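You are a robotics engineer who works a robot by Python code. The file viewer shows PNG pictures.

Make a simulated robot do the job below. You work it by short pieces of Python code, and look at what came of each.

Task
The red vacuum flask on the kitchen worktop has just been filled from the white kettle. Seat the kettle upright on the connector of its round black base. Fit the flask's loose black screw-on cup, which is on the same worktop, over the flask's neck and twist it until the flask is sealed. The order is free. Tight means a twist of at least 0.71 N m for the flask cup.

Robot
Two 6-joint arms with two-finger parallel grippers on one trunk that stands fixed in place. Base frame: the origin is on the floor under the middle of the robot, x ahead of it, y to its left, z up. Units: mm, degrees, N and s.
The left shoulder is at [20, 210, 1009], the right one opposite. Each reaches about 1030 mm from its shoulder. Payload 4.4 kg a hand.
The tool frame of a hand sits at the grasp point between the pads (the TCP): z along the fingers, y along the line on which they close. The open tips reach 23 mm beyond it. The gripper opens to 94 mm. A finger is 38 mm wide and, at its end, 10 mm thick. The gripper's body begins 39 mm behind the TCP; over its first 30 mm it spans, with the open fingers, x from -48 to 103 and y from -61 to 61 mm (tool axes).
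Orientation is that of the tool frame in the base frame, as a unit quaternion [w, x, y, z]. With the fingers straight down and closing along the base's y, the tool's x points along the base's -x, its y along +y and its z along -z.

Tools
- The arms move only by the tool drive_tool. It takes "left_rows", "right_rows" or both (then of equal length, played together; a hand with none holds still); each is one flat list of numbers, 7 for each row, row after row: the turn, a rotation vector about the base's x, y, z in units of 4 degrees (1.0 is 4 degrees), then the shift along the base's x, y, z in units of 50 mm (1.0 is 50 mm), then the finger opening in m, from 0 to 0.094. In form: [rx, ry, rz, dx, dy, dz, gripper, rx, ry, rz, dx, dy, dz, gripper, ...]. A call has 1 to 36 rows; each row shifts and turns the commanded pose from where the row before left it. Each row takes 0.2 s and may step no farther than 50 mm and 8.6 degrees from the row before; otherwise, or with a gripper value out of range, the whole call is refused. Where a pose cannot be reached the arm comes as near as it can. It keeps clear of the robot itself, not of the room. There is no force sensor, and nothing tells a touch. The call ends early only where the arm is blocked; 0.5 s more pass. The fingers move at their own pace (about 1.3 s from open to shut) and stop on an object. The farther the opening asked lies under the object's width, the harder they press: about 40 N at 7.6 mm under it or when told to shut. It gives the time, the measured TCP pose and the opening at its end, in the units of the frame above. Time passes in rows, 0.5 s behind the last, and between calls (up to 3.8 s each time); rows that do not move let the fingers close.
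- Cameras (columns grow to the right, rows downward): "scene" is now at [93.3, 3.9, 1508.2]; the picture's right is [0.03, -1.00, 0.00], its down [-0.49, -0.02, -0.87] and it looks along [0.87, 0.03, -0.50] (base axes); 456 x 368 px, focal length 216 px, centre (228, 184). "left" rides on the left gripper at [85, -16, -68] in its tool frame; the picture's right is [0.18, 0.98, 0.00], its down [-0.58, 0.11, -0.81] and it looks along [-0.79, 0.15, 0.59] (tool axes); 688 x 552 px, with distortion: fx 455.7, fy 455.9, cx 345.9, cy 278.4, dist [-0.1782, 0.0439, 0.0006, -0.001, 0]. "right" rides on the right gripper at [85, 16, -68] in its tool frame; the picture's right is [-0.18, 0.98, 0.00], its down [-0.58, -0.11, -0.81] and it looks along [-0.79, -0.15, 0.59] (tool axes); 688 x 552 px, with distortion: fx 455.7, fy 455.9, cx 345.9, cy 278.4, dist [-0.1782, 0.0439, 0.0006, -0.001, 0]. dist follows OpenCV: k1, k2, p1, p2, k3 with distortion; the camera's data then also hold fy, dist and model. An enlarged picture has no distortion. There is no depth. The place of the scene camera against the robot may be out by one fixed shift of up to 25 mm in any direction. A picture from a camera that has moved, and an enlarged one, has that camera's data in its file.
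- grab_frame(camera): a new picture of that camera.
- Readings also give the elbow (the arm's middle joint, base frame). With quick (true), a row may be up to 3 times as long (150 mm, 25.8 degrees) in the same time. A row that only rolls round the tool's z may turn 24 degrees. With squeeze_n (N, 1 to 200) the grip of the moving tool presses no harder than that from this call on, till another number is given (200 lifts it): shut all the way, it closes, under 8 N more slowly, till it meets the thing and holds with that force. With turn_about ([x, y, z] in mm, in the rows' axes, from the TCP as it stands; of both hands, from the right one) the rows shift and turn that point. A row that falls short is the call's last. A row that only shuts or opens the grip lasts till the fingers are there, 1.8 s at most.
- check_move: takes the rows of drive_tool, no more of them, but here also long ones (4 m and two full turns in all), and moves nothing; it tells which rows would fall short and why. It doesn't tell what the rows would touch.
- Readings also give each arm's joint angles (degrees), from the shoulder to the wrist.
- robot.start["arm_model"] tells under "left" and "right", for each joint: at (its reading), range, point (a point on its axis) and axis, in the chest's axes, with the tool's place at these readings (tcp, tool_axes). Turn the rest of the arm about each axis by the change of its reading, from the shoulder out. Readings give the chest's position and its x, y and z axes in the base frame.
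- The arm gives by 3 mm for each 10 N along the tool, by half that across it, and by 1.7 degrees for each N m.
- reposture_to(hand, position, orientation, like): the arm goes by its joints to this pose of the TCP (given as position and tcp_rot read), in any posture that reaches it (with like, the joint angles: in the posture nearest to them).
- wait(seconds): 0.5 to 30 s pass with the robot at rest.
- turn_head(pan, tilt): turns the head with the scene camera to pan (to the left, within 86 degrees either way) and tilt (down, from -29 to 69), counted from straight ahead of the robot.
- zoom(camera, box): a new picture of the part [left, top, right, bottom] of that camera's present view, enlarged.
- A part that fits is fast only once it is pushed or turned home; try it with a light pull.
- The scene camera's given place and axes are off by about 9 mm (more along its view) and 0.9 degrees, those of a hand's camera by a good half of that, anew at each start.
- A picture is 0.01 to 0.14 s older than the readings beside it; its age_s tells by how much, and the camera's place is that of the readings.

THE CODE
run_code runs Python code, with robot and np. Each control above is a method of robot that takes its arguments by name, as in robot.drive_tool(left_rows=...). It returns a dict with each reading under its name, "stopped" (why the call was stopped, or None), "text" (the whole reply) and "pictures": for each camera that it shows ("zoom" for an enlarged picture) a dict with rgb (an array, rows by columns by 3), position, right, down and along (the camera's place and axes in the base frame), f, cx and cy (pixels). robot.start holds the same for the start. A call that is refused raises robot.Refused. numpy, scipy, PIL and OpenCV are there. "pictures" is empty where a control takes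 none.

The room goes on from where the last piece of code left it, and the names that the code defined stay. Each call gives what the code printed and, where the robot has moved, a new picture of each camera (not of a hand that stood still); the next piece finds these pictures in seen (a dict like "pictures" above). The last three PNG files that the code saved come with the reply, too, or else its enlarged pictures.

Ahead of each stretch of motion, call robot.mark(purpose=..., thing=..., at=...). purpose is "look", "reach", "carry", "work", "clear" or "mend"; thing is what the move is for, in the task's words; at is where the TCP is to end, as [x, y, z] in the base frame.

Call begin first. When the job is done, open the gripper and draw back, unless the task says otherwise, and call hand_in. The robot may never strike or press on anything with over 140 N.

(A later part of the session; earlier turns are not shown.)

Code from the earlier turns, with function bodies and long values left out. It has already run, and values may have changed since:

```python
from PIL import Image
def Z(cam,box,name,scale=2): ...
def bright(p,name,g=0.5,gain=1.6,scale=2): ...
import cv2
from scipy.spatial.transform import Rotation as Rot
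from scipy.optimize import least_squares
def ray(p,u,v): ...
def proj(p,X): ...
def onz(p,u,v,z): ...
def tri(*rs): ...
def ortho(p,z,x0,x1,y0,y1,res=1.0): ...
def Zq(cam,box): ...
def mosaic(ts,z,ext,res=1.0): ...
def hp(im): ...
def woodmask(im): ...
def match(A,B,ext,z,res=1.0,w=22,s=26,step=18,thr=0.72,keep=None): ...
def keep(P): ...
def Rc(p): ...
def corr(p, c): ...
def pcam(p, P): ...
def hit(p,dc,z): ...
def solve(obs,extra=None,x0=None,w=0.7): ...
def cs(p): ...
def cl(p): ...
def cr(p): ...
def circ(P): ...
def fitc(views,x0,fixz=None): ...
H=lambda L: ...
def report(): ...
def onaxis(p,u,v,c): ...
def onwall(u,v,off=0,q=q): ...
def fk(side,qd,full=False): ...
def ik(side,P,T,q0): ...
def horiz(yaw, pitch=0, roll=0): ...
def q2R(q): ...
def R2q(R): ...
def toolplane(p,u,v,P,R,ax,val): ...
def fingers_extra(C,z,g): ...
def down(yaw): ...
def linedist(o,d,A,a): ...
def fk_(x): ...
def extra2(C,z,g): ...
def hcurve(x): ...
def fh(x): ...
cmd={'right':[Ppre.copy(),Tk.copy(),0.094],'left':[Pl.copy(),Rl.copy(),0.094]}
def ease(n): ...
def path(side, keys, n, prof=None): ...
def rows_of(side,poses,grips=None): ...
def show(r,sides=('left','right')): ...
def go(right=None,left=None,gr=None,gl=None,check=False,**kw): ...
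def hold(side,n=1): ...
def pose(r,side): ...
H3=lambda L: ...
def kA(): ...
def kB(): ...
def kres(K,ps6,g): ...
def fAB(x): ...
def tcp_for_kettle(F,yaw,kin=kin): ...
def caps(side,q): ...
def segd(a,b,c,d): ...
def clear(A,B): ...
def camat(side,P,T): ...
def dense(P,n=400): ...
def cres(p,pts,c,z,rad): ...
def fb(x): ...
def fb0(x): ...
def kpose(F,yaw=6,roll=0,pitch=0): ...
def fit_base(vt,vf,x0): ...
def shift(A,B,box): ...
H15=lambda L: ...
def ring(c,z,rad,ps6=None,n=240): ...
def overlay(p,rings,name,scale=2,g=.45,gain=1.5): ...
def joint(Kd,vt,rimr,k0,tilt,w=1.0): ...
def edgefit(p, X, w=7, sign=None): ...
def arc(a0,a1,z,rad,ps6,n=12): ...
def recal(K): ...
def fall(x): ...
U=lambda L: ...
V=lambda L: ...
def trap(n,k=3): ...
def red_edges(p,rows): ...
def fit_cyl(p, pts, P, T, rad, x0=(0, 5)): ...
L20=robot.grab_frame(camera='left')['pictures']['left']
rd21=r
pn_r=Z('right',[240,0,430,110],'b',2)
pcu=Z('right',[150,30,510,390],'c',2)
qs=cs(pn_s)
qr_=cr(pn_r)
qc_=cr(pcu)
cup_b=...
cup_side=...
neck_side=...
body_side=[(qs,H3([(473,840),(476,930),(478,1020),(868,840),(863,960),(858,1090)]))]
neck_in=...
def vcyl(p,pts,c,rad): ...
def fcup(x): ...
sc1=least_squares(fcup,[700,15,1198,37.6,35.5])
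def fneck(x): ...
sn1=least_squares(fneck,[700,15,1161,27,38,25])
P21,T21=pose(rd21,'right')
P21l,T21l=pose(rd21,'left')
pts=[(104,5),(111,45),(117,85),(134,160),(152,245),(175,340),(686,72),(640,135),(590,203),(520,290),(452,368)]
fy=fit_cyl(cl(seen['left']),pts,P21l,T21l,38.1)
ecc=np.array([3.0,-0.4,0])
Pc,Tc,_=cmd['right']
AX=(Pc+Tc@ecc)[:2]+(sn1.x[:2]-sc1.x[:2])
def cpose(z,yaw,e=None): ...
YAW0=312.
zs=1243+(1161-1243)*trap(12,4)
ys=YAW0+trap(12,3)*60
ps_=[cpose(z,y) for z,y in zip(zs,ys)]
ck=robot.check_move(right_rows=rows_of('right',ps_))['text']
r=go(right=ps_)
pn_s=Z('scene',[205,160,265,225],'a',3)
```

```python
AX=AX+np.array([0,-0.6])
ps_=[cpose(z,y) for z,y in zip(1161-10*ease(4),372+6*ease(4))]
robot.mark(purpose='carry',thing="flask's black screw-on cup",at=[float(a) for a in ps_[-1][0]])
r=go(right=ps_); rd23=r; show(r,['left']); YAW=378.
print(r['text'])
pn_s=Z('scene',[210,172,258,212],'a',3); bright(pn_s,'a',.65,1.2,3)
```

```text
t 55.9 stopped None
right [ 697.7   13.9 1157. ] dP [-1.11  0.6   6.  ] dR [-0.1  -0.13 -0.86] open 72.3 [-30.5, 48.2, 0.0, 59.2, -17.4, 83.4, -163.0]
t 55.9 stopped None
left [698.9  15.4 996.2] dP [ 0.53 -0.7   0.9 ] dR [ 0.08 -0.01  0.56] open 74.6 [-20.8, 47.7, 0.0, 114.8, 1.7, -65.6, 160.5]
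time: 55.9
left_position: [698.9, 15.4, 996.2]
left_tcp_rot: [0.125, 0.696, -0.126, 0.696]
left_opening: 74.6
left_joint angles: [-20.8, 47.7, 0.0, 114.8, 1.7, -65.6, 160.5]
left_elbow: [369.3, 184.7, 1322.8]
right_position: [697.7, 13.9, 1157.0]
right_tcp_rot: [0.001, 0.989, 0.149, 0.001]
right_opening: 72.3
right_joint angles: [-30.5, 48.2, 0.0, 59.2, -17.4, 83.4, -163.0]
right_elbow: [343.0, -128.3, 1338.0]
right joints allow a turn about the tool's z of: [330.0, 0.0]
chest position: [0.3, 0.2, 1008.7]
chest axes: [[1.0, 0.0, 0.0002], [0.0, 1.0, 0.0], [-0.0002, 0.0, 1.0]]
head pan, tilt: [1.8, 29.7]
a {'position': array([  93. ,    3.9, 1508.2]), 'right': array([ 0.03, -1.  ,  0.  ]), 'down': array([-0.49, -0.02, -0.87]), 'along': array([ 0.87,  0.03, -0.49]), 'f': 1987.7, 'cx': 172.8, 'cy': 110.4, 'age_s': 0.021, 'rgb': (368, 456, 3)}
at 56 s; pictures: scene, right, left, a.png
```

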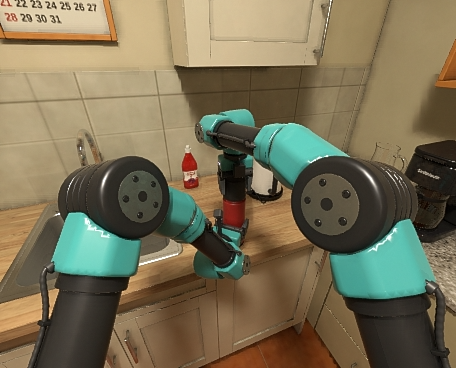

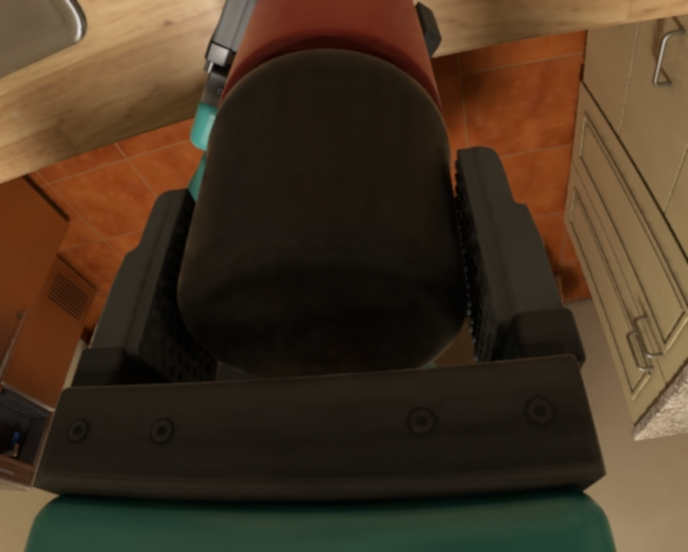

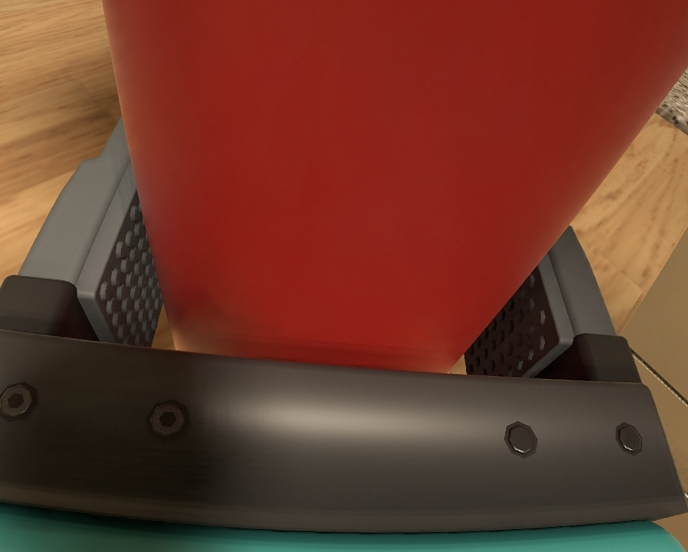

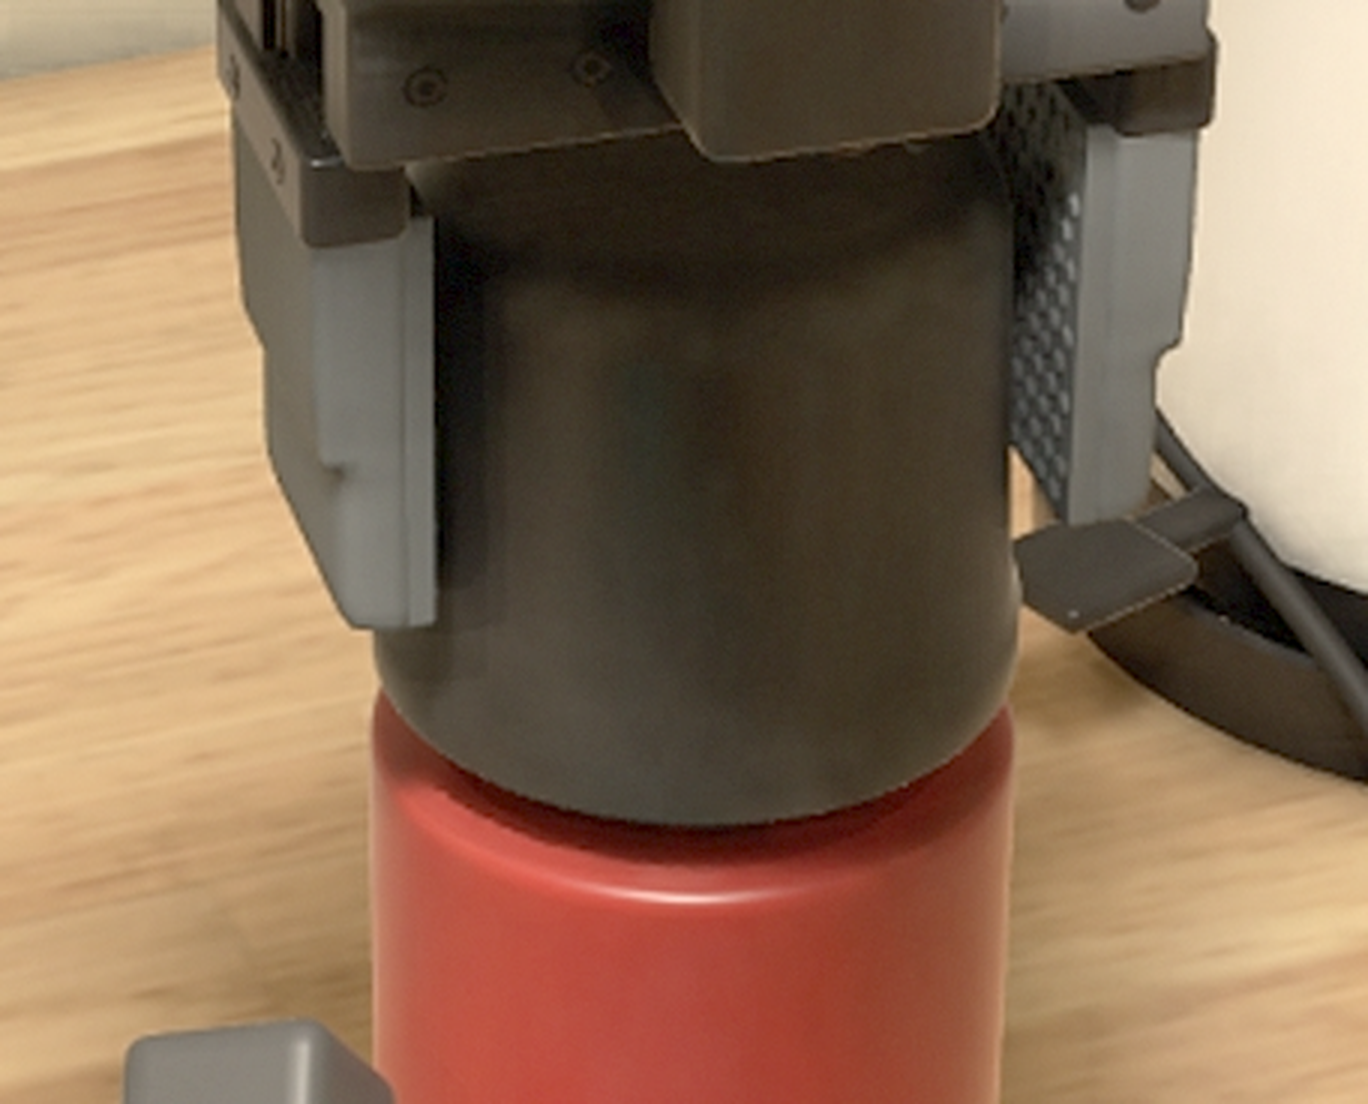

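```python
def twist(dyaw,z0,z1,n,k=2):
    global YAW
    pr=trap(n,k); ps_=[cpose(z0+(z1-z0)*t,YAW-dyaw*t) for t in pr]
    robot.mark(purpose='work',thing="flask's black screw-on cup",at=[float(a) for a in ps_[-1][0]])
    r=go(right=ps_,quick=True); YAW-=dyaw; show(r,['left'])
    P,T=pose(r,'right'); print('yaw cmd',YAW,'cup axis',(P+T@ecc).round(1),'chest',r['chest position'],r['chest axes'][0]); return r
rd24=twist(150,1153.5,1152,9)
pn_s=Z('scene',[210,172,258,212],'a',3); bright(pn_s,'a',.65,1.2,3)
```

```text
t 58.0 stopped None
right [ 703.9   16.4 1156.5] dP [ 0.65 -0.7   4.5 ] dR [0.   0.   0.16] open 72.3 [-30.5, 49.2, 0.0, 57.5, -17.2, 84.0, -14.3]
t 58.0 stopped None
left [699.1  15.3 996.2] dP [ 0.73 -0.8   0.9 ] dR [ 0.08 -0.01 -0.27] open 74.6 [-20.6, 47.6, 0.0, 114.9, 0.6, -65.4, 160.9]
yaw cmd 228.0 cup axis [ 702.2   13.9 1156.5] chest [0.4, 0.2, 1008.7] [1.0, 0.0, 0.0001]
a {'position': array([  93.1,    3.9, 1508.2]), 'right': array([ 0.03, -1.  ,  0.  ]), 'down': array([-0.49, -0.02, -0.87]), 'along': array([ 0.87,  0.03, -0.5 ]), 'f': 1987.7, 'cx': 172.8, 'cy': 110.4, 'age_s': 0.038, 'rgb': (368, 456, 3)}
at 58 s; pictures: scene, right, a.png
```

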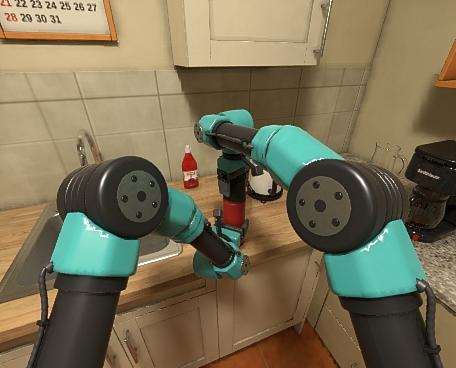

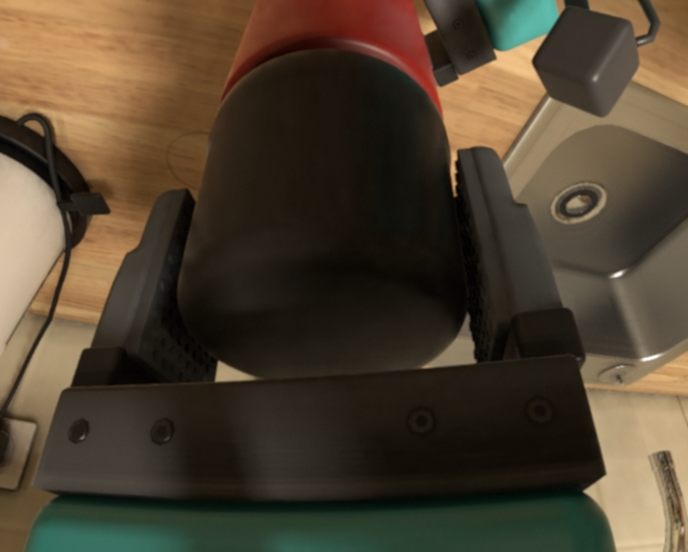

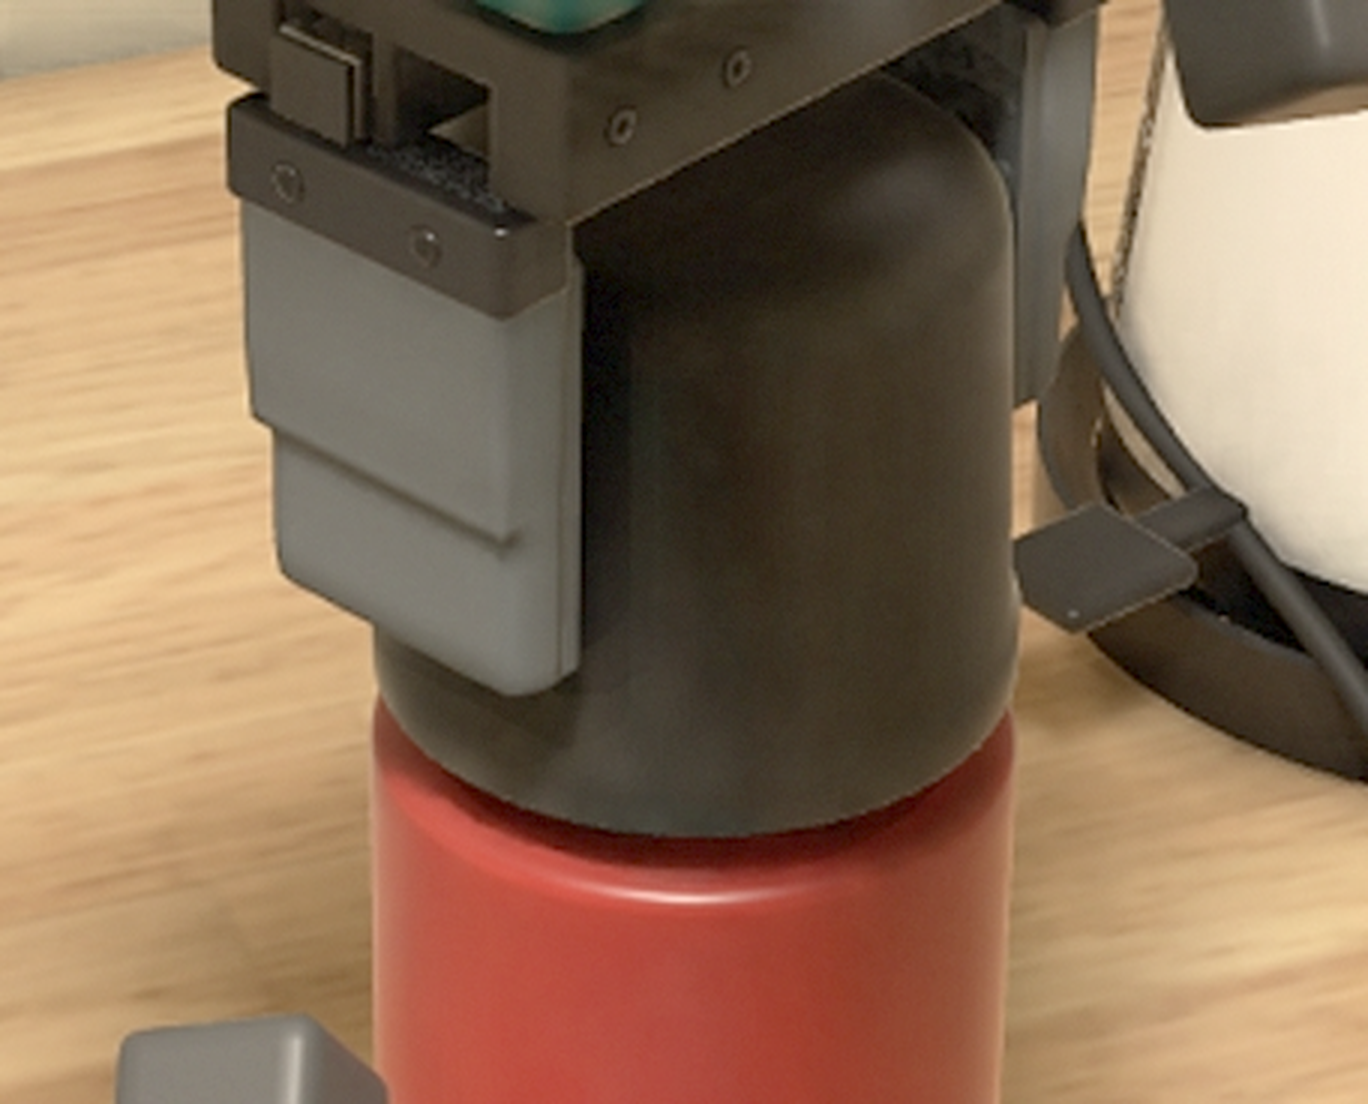

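```python
def cup_bottom(p):
    g=p['rgb'].astype(float); col=g[:,222:242].mean(1); red=(col[:,0]-col[:,1])/(col.sum(1)+10)
    v=250+np.argmax(red[250:]>0.12); v=v-1+(0.12-red[v-1])/(red[v]-red[v-1])
    o,d=ray(cs(p),232,v); c=np.array([702.5,14.4]); 
    # near edge of the cup's rim
    t=((c-o[:2])@d[:2]/np.linalg.norm(d[:2])-37.4)/np.linalg.norm(d[:2]); return round(v,2),round(o[2]+t*d[2],2)
print('before',cup_bottom(pn_s))
rd25=twist(178,1152,1150.7,10)
pn_s=Z('scene',[210,172,258,212],'a',3); bright(pn_s,'a',.65,1.2,3); print('after',cup_bottom(pn_s))
```

```text
before (np.float64(277.78), np.float64(1111.67))
t 60.4 stopped None
right [ 700.2   12.7 1156. ] dP [0.28 0.65 5.3 ] dR [ 0.05 -0.1   0.31] open 72.3 [-30.3, 48.2, 0.0, 59.6, -17.5, 82.9, 163.9]
t 60.4 stopped None
left [699.2  15.3 996.2] dP [ 0.83 -0.8   0.9 ] dR [ 0.08 -0.01 -0.11] open 74.6 [-20.6, 47.6, 0.0, 114.9, 0.7, -65.3, 160.9]
yaw cmd 50.0 cup axis [ 701.8   15.3 1156. ] chest [0.4, 0.2, 1008.7] [1.0, 0.0001, 0.0001]
a {'position': array([  93.1,    3.9, 1508.2]), 'right': array([ 0.03, -1.  ,  0.  ]), 'down': array([-0.49, -0.02, -0.87]), 'along': array([ 0.87,  0.03, -0.5 ]), 'f': 1987.7, 'cx': 172.8, 'cy': 110.4, 'age_s': 0.022, 'rgb': (368, 456, 3)}
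after (np.float64(282.09), np.float64(1109.92))
at 60 s; pictures: scene, right, left, a.png
```

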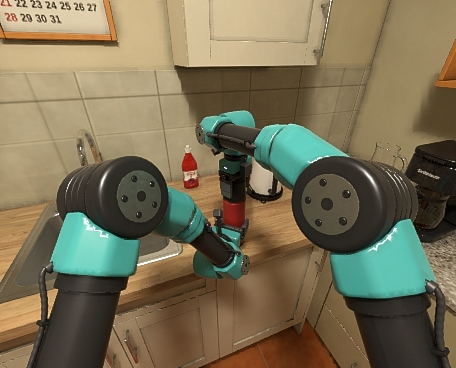

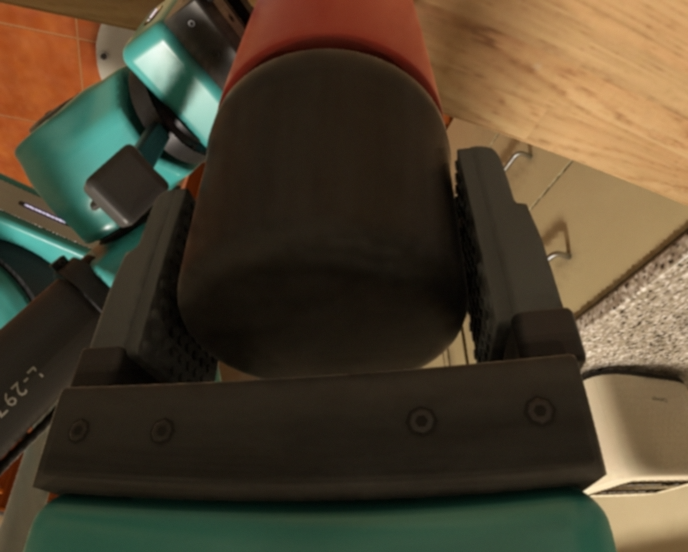

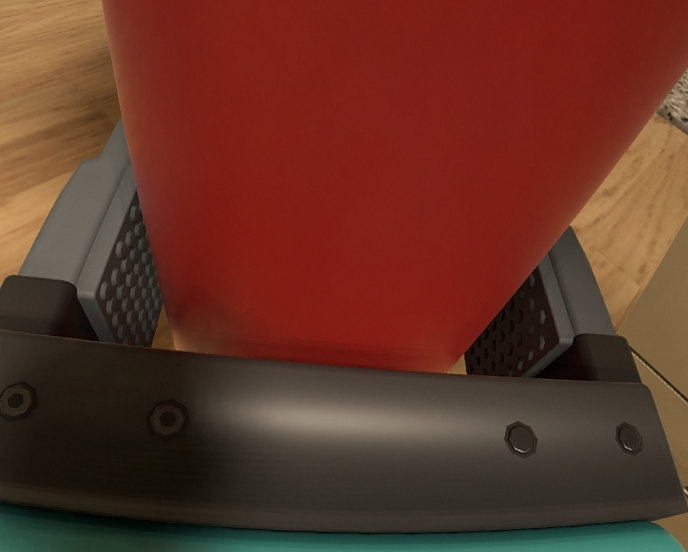

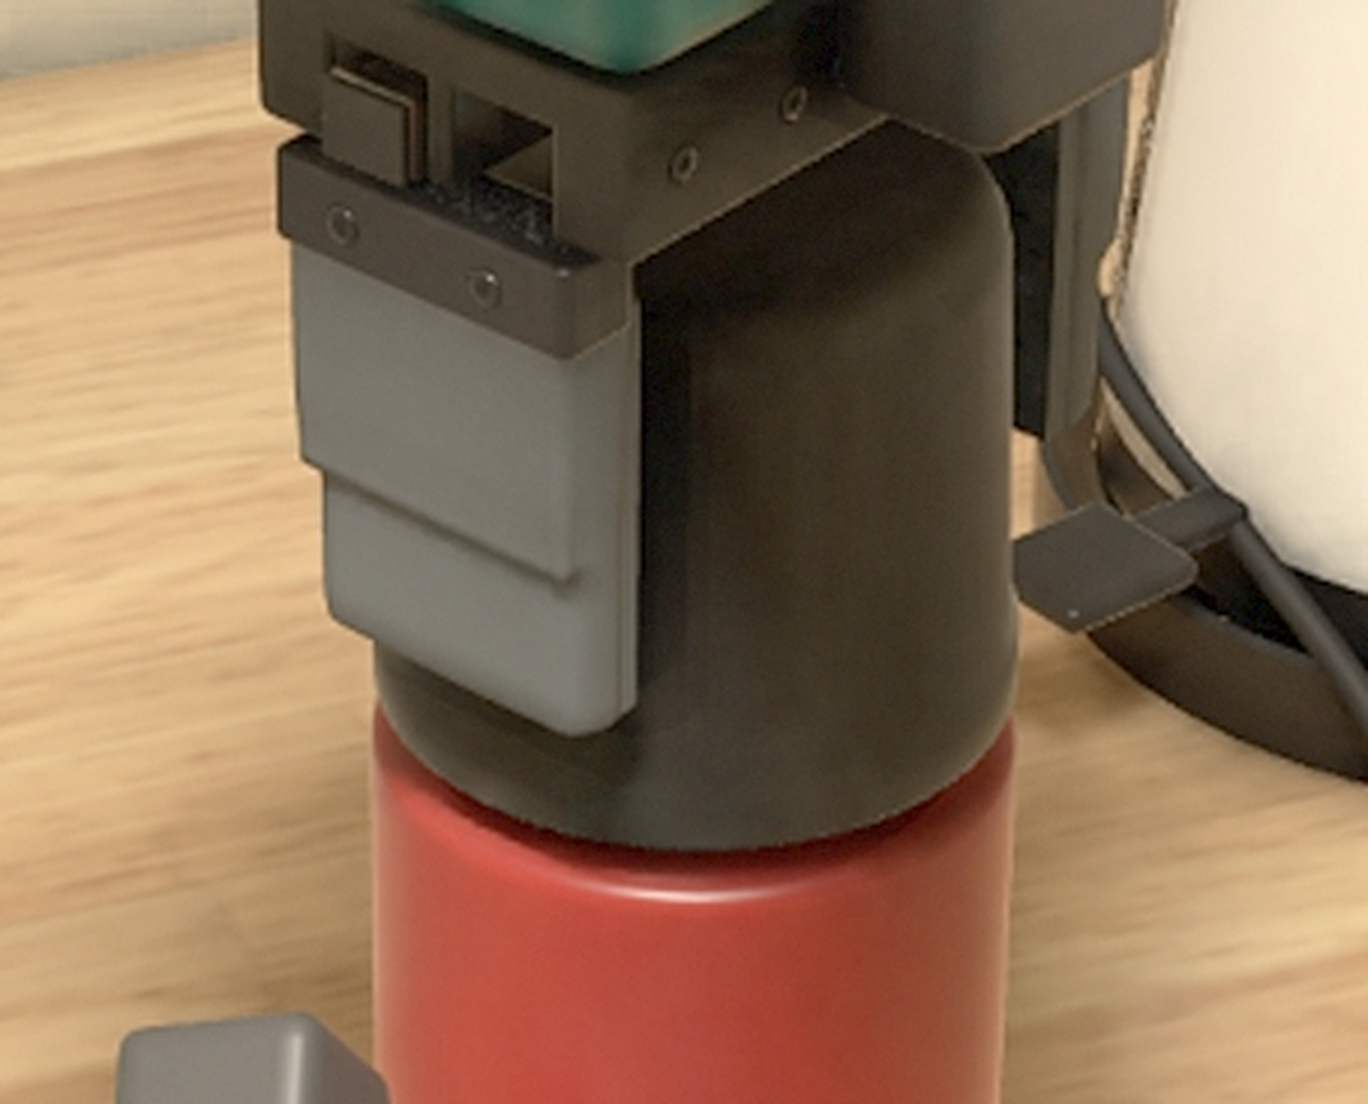

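```python
def rewind(to_yaw,z,sq):
    global YAW,ecc
    P,T,_=cmd['right']; ecc=np.zeros(3)
    d=to_yaw-YAW; n=int(np.ceil(d/23.5))+1
    Pn=np.r_[AX,z]
    ps_=[(np.r_[P[:2],z],T),(np.r_[P[:2],z],T)]+[(P*0+np.r_[P[:2]+(AX-P[:2])*min(1,(i+1)/2),z],down(YAW+d*t)) for i,t in enumerate(trap(n,2))]
    robot.mark(purpose='reach',thing="flask's black screw-on cup",at=[float(a) for a in Pn])
    r=go(right=ps_,gr=[0.088]*(len(ps_)-2)+[0.084,0.080],quick=True); YAW=to_yaw
    r=go(right=hold('right'),gr=0.0,squeeze_n=sq); return r
AX=np.array([701.9,14.6])
rd26=rewind(378.,1153.5,22)
show(rd26,['left'])
pn_s=Z('scene',[210,172,258,212],'a',3); bright(pn_s,'a',.65,1.2,3); print('after',cup_bottom(pn_s))
```

```text
t 64.3 stopped None
right [ 701.2   15.3 1153.1] dP [-0.7  0.7 -0.4] dR [0.21 0.15 0.3 ] open 80.0 [-30.3, 48.8, 0.0, 58.6, -17.1, 83.3, -164.3]
t 65.4 stopped None
right [ 701.4   15.4 1153.1] dP [-0.5  0.8 -0.4] dR [ 0.21  0.15 -0.05] open 72.2 [-30.3, 48.9, 0.0, 58.5, -17.1, 83.5, -164.0]
t 65.4 stopped None
left [699.3  15.3 996.2] dP [ 0.93 -0.8   0.9 ] dR [ 0.   -0.   -0.19] open 74.6 [-20.6, 47.6, 0.0, 114.8, 0.8, -65.3, 160.9]
a {'position': array([  93.3,    3.9, 1508.2]), 'right': array([ 0.03, -1.  ,  0.  ]), 'down': array([-0.49, -0.02, -0.87]), 'along': array([ 0.87,  0.03, -0.5 ]), 'f': 1987.7, 'cx': 172.8, 'cy': 110.4, 'age_s': 0.021, 'rgb': (368, 456, 3)}
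after (np.float64(281.56), np.float64(1110.18))
at 65 s; pictures: scene, right, left, a.png
```

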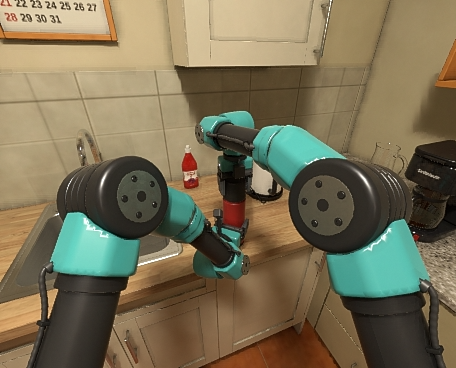

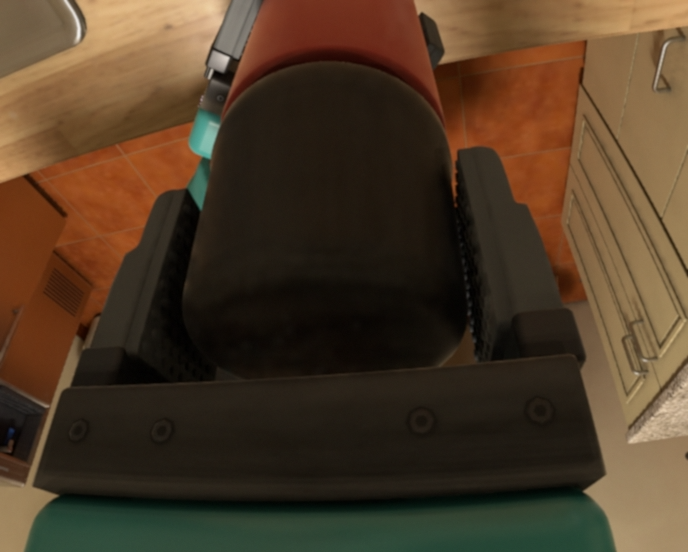

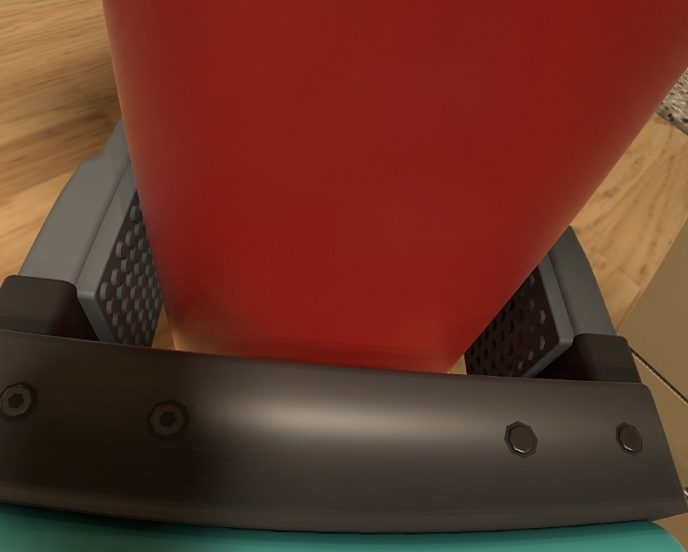

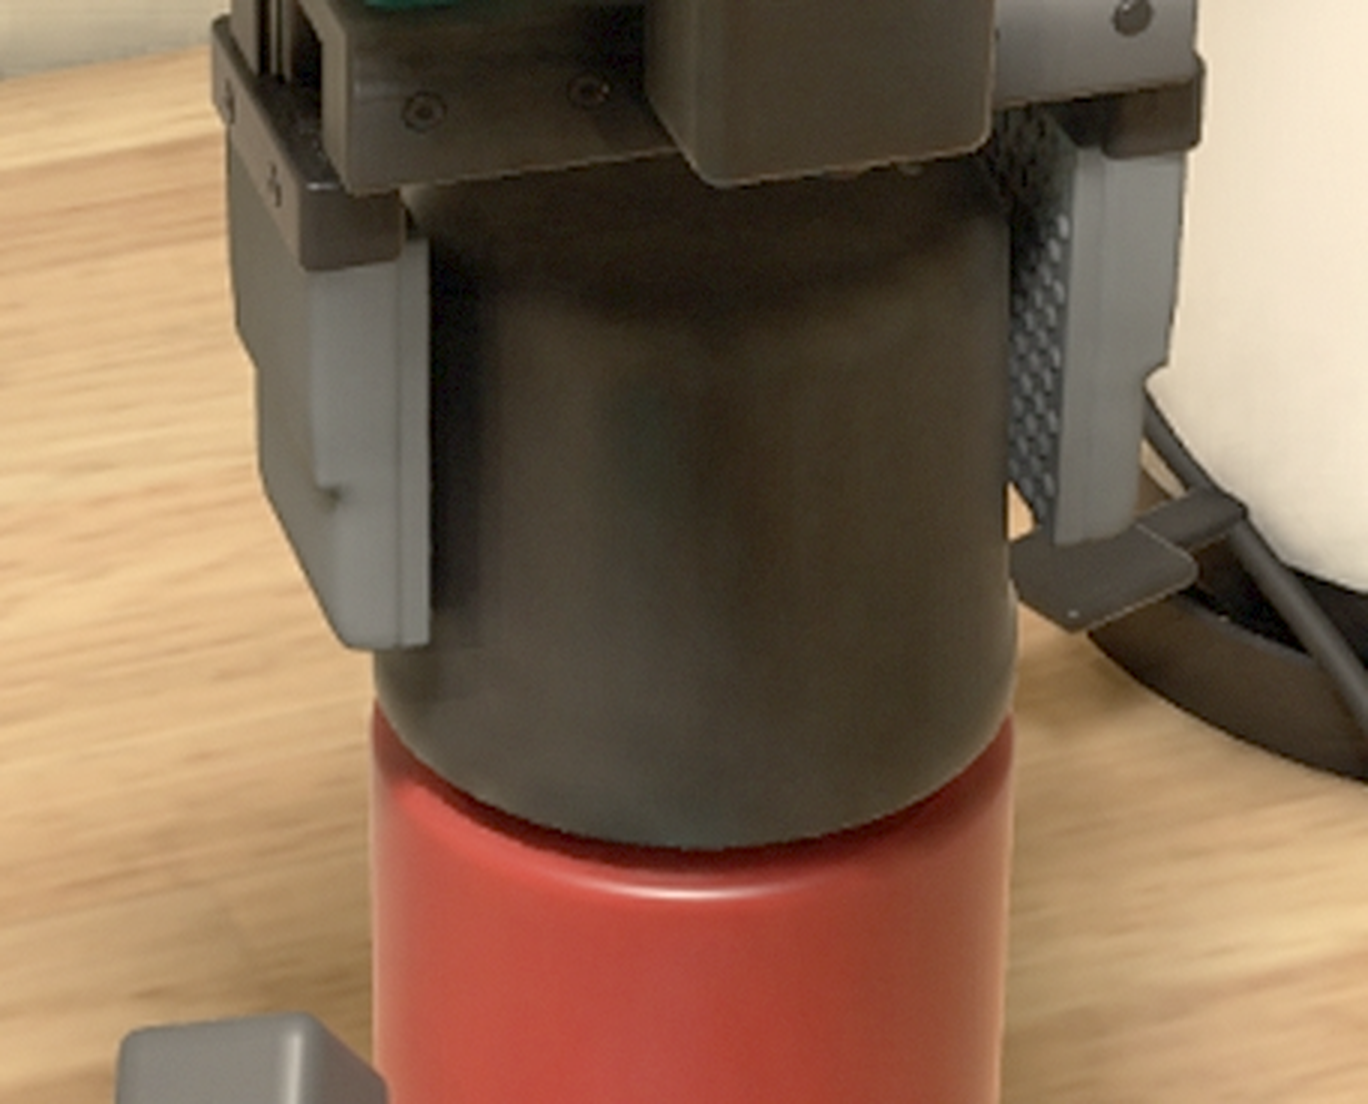

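```python
def twist(dyaw,z0,z1,n,k=2,**kw):
    global YAW
    pr=trap(n,k); ps_=[cpose(z0+(z1-z0)*t,YAW-dyaw*t) for t in pr]
    robot.mark(purpose='work',thing="flask's black screw-on cup",at=[float(a) for a in ps_[-1][0]])
    r=go(right=ps_,quick=True,**kw); YAW-=dyaw; show(r,['left'])
    P,T=pose(r,'right'); lag=np.degrees(Rot.from_matrix(T@cmd['right'][1].T).as_rotvec())[2]
    p=Zq('scene',[210,172,258,212]); print('yaw cmd',YAW,'lag',round(lag,2),'cup bottom',cup_bottom(p)); bright(p,'a',.65,1.2,3); return r,lag
r,lag=twist(164,1152.3,1150.7,9,squeeze_n=16)
if lag<0.7: r,lag=twist(164,1150.7,1149.1,9)
rd27=r
```

```text
t 67.8 stopped None
right [ 700.5   14.7 1151. ] dP [-1.4  0.1  0.3] dR [0.3  0.21 1.17] open 72.2 [-30.3, 48.8, 0.0, 58.9, -16.9, 83.2, -1.3]
t 67.8 stopped None
left [699.9  14.5 997.1] dP [ 1.53 -1.6   1.8 ] dR [ 0.08 -0.01 -1.25] open 74.6 [-20.3, 47.5, 0.0, 115.1, -0.9, -65.1, 161.6]
yaw cmd 214.0 lag 1.17 cup bottom (np.float64(283.16), np.float64(1109.53))
at 68 s; pictures: scene, right, left, a.png
```

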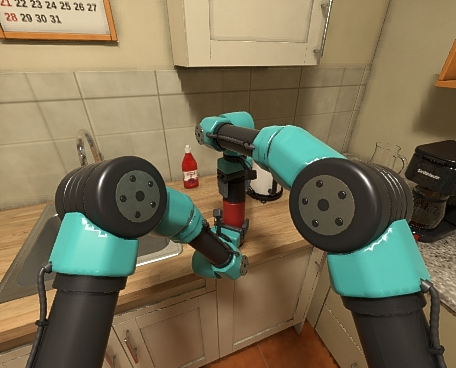

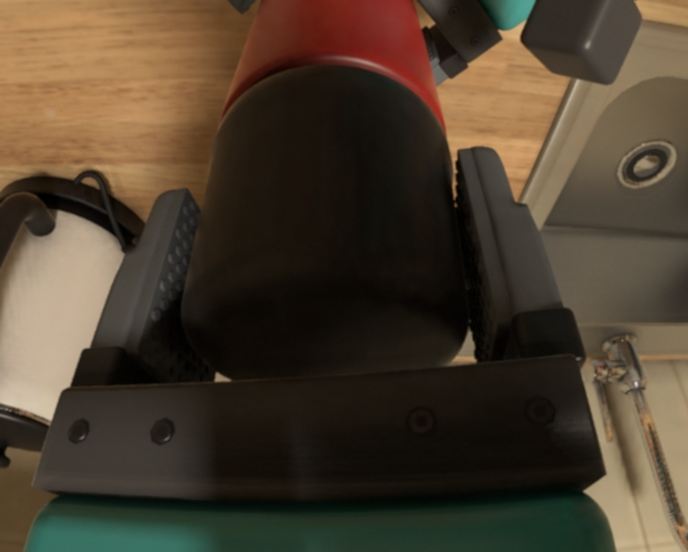

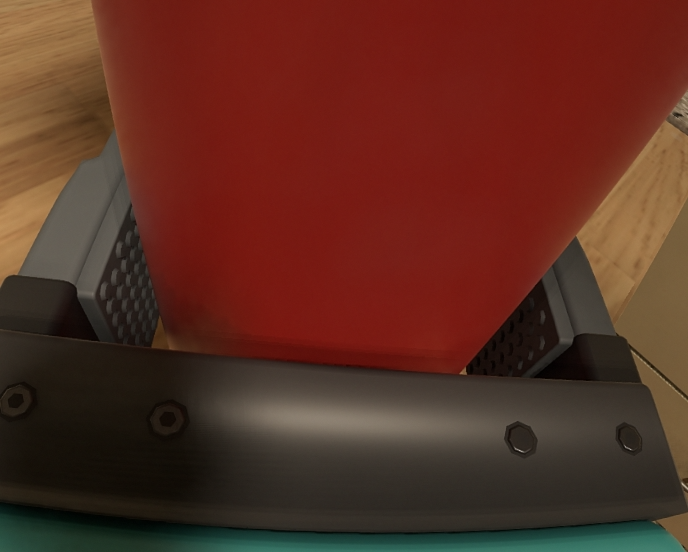

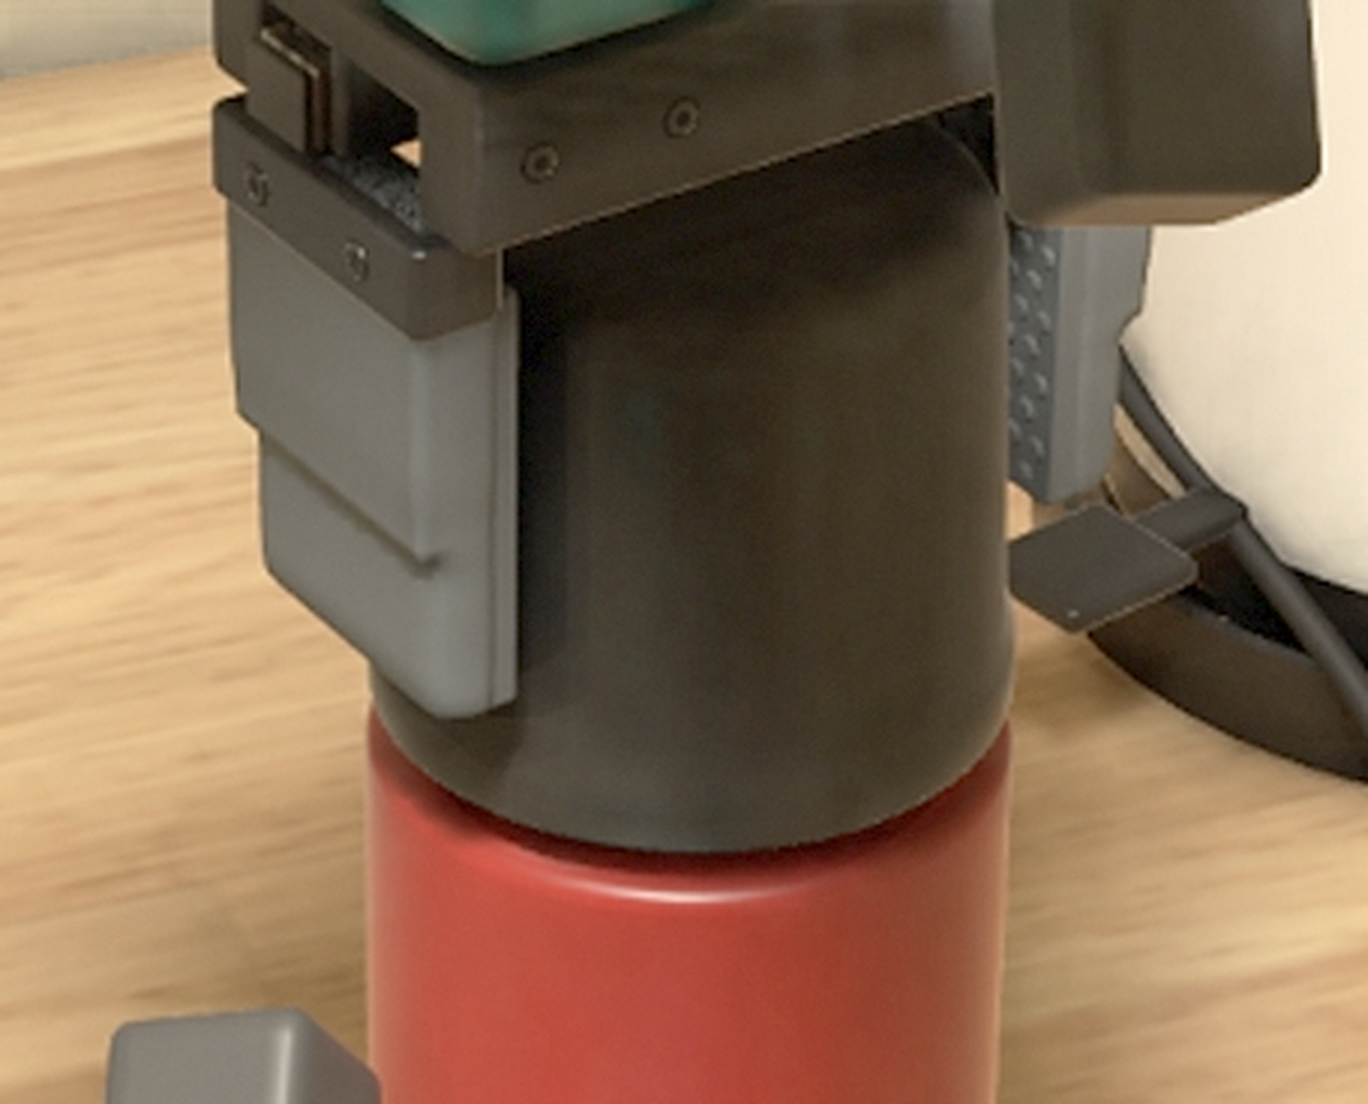

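```python
def tex(p,ch=0):
    g=np.log(p['rgb'][...,ch].astype(np.float32)+5); h=cv2.GaussianBlur(g,(0,0),2.5)-cv2.GaussianBlur(g,(0,0),18)
    return np.clip(128+h*5000,0,255).astype(np.uint8)
L27=seen['left']; R27=seen['right']
Image.fromarray(np.concatenate([tex(L20)[:380],tex(L27)[:380]],1)).save('a.png')
print(rd27['text'])
for nm,rr in [('21',rd21),('23',rd23),('24',rd24),('25',rd25),('26',rd26),('27',rd27)]:
    print(nm,rr['left_joint angles'],rr['right_joint angles'],rr['left_opening'],rr['right_opening'])
P27,T27=pose(rd27,'left')
im=L27['rgb'].astype(float); m=(im[...,0]>2.0*im[...,1])&(im[...,0]>40)
pts=[(np.where(m[v])[0].min()-.5,v) for v in (5,45,85,125,160)]+[(np.where(m[v])[0].max()+.5,v) for v in (100,135,170,205,240)]
print(pts,fit_cyl(cl(L27),pts,P27,T27,38.1))
```

```text
time: 67.8
left_position: [699.9, 14.5, 997.1]
left_tcp_rot: [0.136, 0.694, -0.137, 0.694]
left_opening: 74.6
left_joint angles: [-20.3, 47.5, 0.0, 115.1, -0.9, -65.1, 161.6]
left_elbow: [369.8, 184.8, 1320.0]
right_position: [700.5, 14.7, 1151.0]
right_tcp_rot: [-0.001, -0.302, 0.953, 0.003]
right_opening: 72.2
right_joint angles: [-30.3, 48.8, 0.0, 58.9, -16.9, 83.2, -1.3]
right_elbow: [344.7, -127.8, 1332.6]
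right joints allow a turn about the tool's z of: [170.0, -170.0]
chest position: [0.5, 0.2, 1008.7]
chest axes: [[1.0, 0.0, 0.0], [0.0, 1.0, 0.0], [0.0, 0.0, 1.0]]
head pan, tilt: [1.8, 29.7]
21 [-20.6, 47.6, 0.0, 114.9, 0.8, -65.4, 160.9] [-32.3, 51.5, 0.0, 40.3, -16.8, 98.9, -100.6] 74.6 72.3
23 [-20.8, 47.7, 0.0, 114.8, 1.7, -65.6, 160.5] [-30.5, 48.2, 0.0, 59.2, -17.4, 83.4, -163.0] 74.6 72.3
24 [-20.6, 47.6, 0.0, 114.9, 0.6, -65.4, 160.9] [-30.5, 49.2, 0.0, 57.5, -17.2, 84.0, -14.3] 74.6 72.3
25 [-20.6, 47.6, 0.0, 114.9, 0.7, -65.3, 160.9] [-30.3, 48.2, 0.0, 59.6, -17.5, 82.9, 163.9] 74.6 72.3
26 [-20.6, 47.6, 0.0, 114.8, 0.8, -65.3, 160.9] [-30.3, 48.9, 0.0, 58.5, -17.1, 83.5, -164.0] 74.6 72.2
27 [-20.3, 47.5, 0.0, 115.1, -0.9, -65.1, 161.6] [-30.3, 48.8, 0.0, 58.9, -16.9, 83.2, -1.3] 74.6 72.2
[(np.float64(99.5), 5), (np.float64(108.5), 45), (np.float64(114.5), 85), (np.float64(119.5), 125), (np.float64(126.5), 160), (np.float64(674.5), 100), (np.float64(649.5), 135), (np.float64(622.5), 170), (np.float64(596.5), 205), (np.float64(568.5), 240)] (array([-0.87, -0.36]), array([0.11, 1.37]), array([ 0.15, -0.17, -0.13,  0.11,  0.04, -0.05,  0.03, -0.03,  0.05, -0.  ,  0.01,  0.12]))
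at 68 s; pictures: a.png
```

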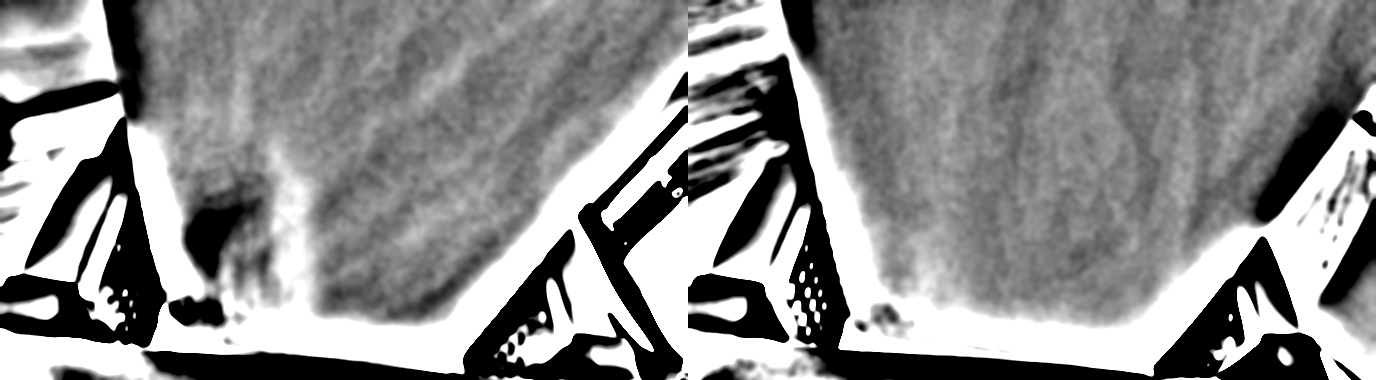

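```python
def nudge(dyaw,n=3,**kw):
    global YAW
    z=cmd['right'][0][2]; ps_=[cpose(z,YAW-dyaw*t) for t in ease(n)]
    robot.mark(purpose='work',thing="flask's black screw-on cup",at=[float(a) for a in ps_[-1][0]])
    r=go(right=hold('right',1)+ps_ if kw else ps_,left=hold('left',n+(1 if kw else 0)),**kw); YAW-=dyaw
    lag=np.degrees(Rot.from_matrix(pose(r,'right')[1]@cmd['right'][1].T).as_rotvec())[2]
    p=Zq('scene',[210,172,258,212]); print('yaw cmd',YAW,'lag',round(lag,2),'N m ~',round(lag/1.7,2),'cup bottom',cup_bottom(p)); return r,lag
r,lag=nudge(3,squeeze_n=200); rd28=r
```

```text
t 69.0 stopped None
left [698.4  16.3 996. ] dP [0.03 0.2  0.7 ] dR [ 0.16 -0.03 -1.84] open 74.6 [-20.1, 47.4, 0.0, 115.3, -1.6, -65.0, 161.8]
right [ 700.9   14.9 1151. ] dP [-1.   0.3  0.3] dR [0.16 0.28 1.88] open 71.9 [-30.3, 48.9, 0.0, 58.7, -17.1, 83.3, 1.1]
yaw cmd 211.0 lag 1.88 N m ~ 1.11 cup bottom (np.float64(282.5), np.float64(1109.73))
at 69 s; pictures: scene, left, 164_zoom.png
```

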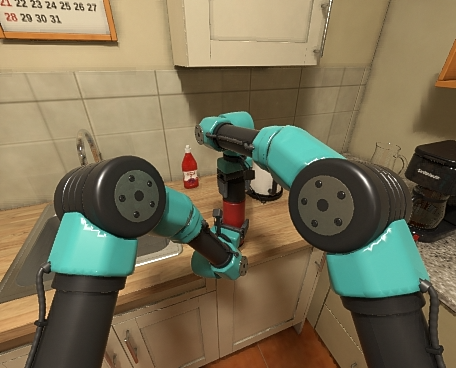

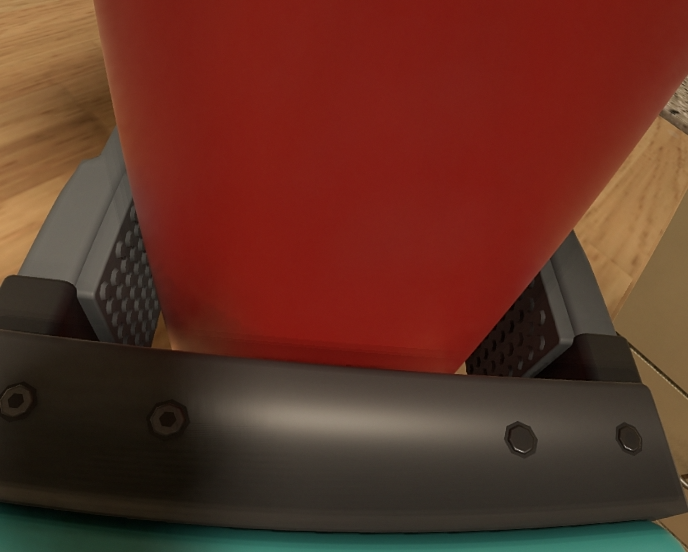

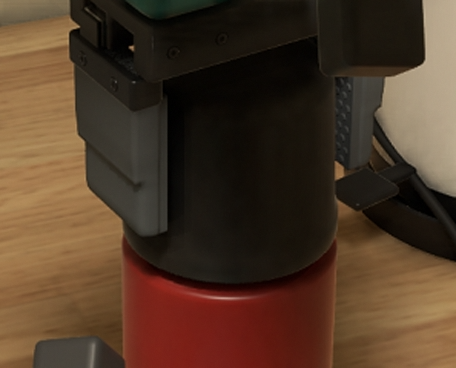

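```python
show(robot.grab_frame(camera='scene')) if 'right_position' in robot.grab_frame(camera='scene') else None
r,lag=nudge(2.0); rd29=r
r2=robot.wait(seconds=0.5); show(r2)
```

```text
t 70.1 stopped None
left [698.7  16.7 996. ] dP [0.33 0.6  0.7 ] dR [-0.01 -0.08 -1.51] open 74.6 [-20.2, 47.4, 0.0, 115.2, -1.2, -65.1, 161.8]
right [ 700.9   14.7 1151. ] dP [-1.   0.1  0.3] dR [0.42 0.23 1.49] open 71.9 [-30.3, 48.8, 0.0, 58.8, -17.0, 83.2, 3.4]
yaw cmd 209.0 lag 1.49 N m ~ 0.88 cup bottom (np.float64(282.19), np.float64(1109.89))
t 70.6 stopped None
left [698.6  16.4 996.5] dP [0.23 0.3  1.2 ] dR [-0.09 -0.06 -1.43] open 74.5 [-20.2, 47.4, 0.0, 115.2, -1.0, -65.2, 161.7]
right [ 700.9   14.7 1151. ] dP [-1.   0.1  0.3] dR [0.42 0.23 1.49] open 71.9 [-30.3, 48.8, 0.0, 58.8, -17.0, 83.2, 3.5]
at 71 s; pictures: scene, left, 168_zoom.png
```

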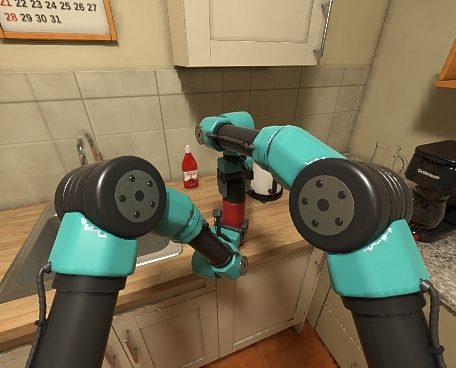

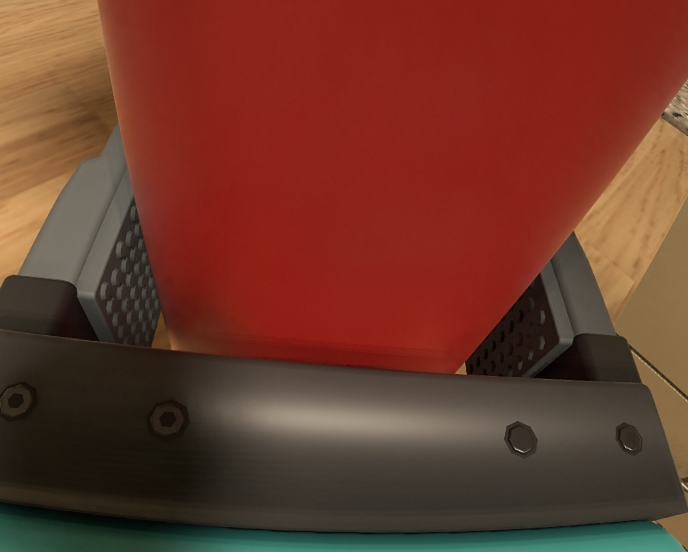

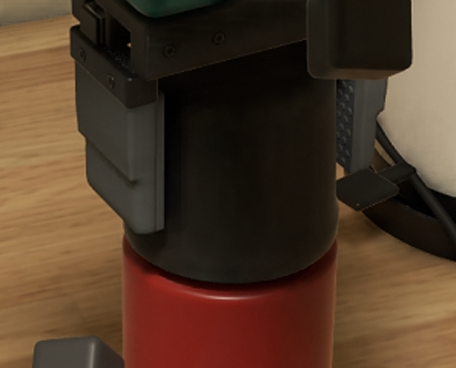

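```python
La=robot.grab_frame(camera='left')['pictures']['left']; Ra=robot.grab_frame(camera='right')['pictures']['right']
r,lag=nudge(12,4); rd30=r
Lb=robot.grab_frame(camera='left')['pictures']['left']; Rb=robot.grab_frame(camera='right')['pictures']['right']
Image.fromarray(np.concatenate([np.concatenate([tex(La)[:380],tex(Lb)[:380]],1),np.concatenate([tex(Ra)[:380],tex(Rb)[:380]],1)],0)).save('a.png')
```

```text
t 71.6 stopped None
left [698.1  17.2 996.6] dP [-0.27  1.1   1.3 ] dR [-0.01 -0.08 -2.33] open 73.1 [-20.0, 47.4, 0.0, 115.3, -2.2, -65.0, 162.1]
right [ 700.5   14.8 1151.1] dP [-1.4  0.2  0.4] dR [0.27 0.5  2.34] open 71.9 [-30.3, 48.9, 0.0, 58.7, -16.9, 83.4, 14.5]
yaw cmd 197.0 lag 2.34 N m ~ 1.38 cup bottom (np.float64(282.93), np.float64(1109.59))
at 72 s; pictures: scene, right, left, a.png
```

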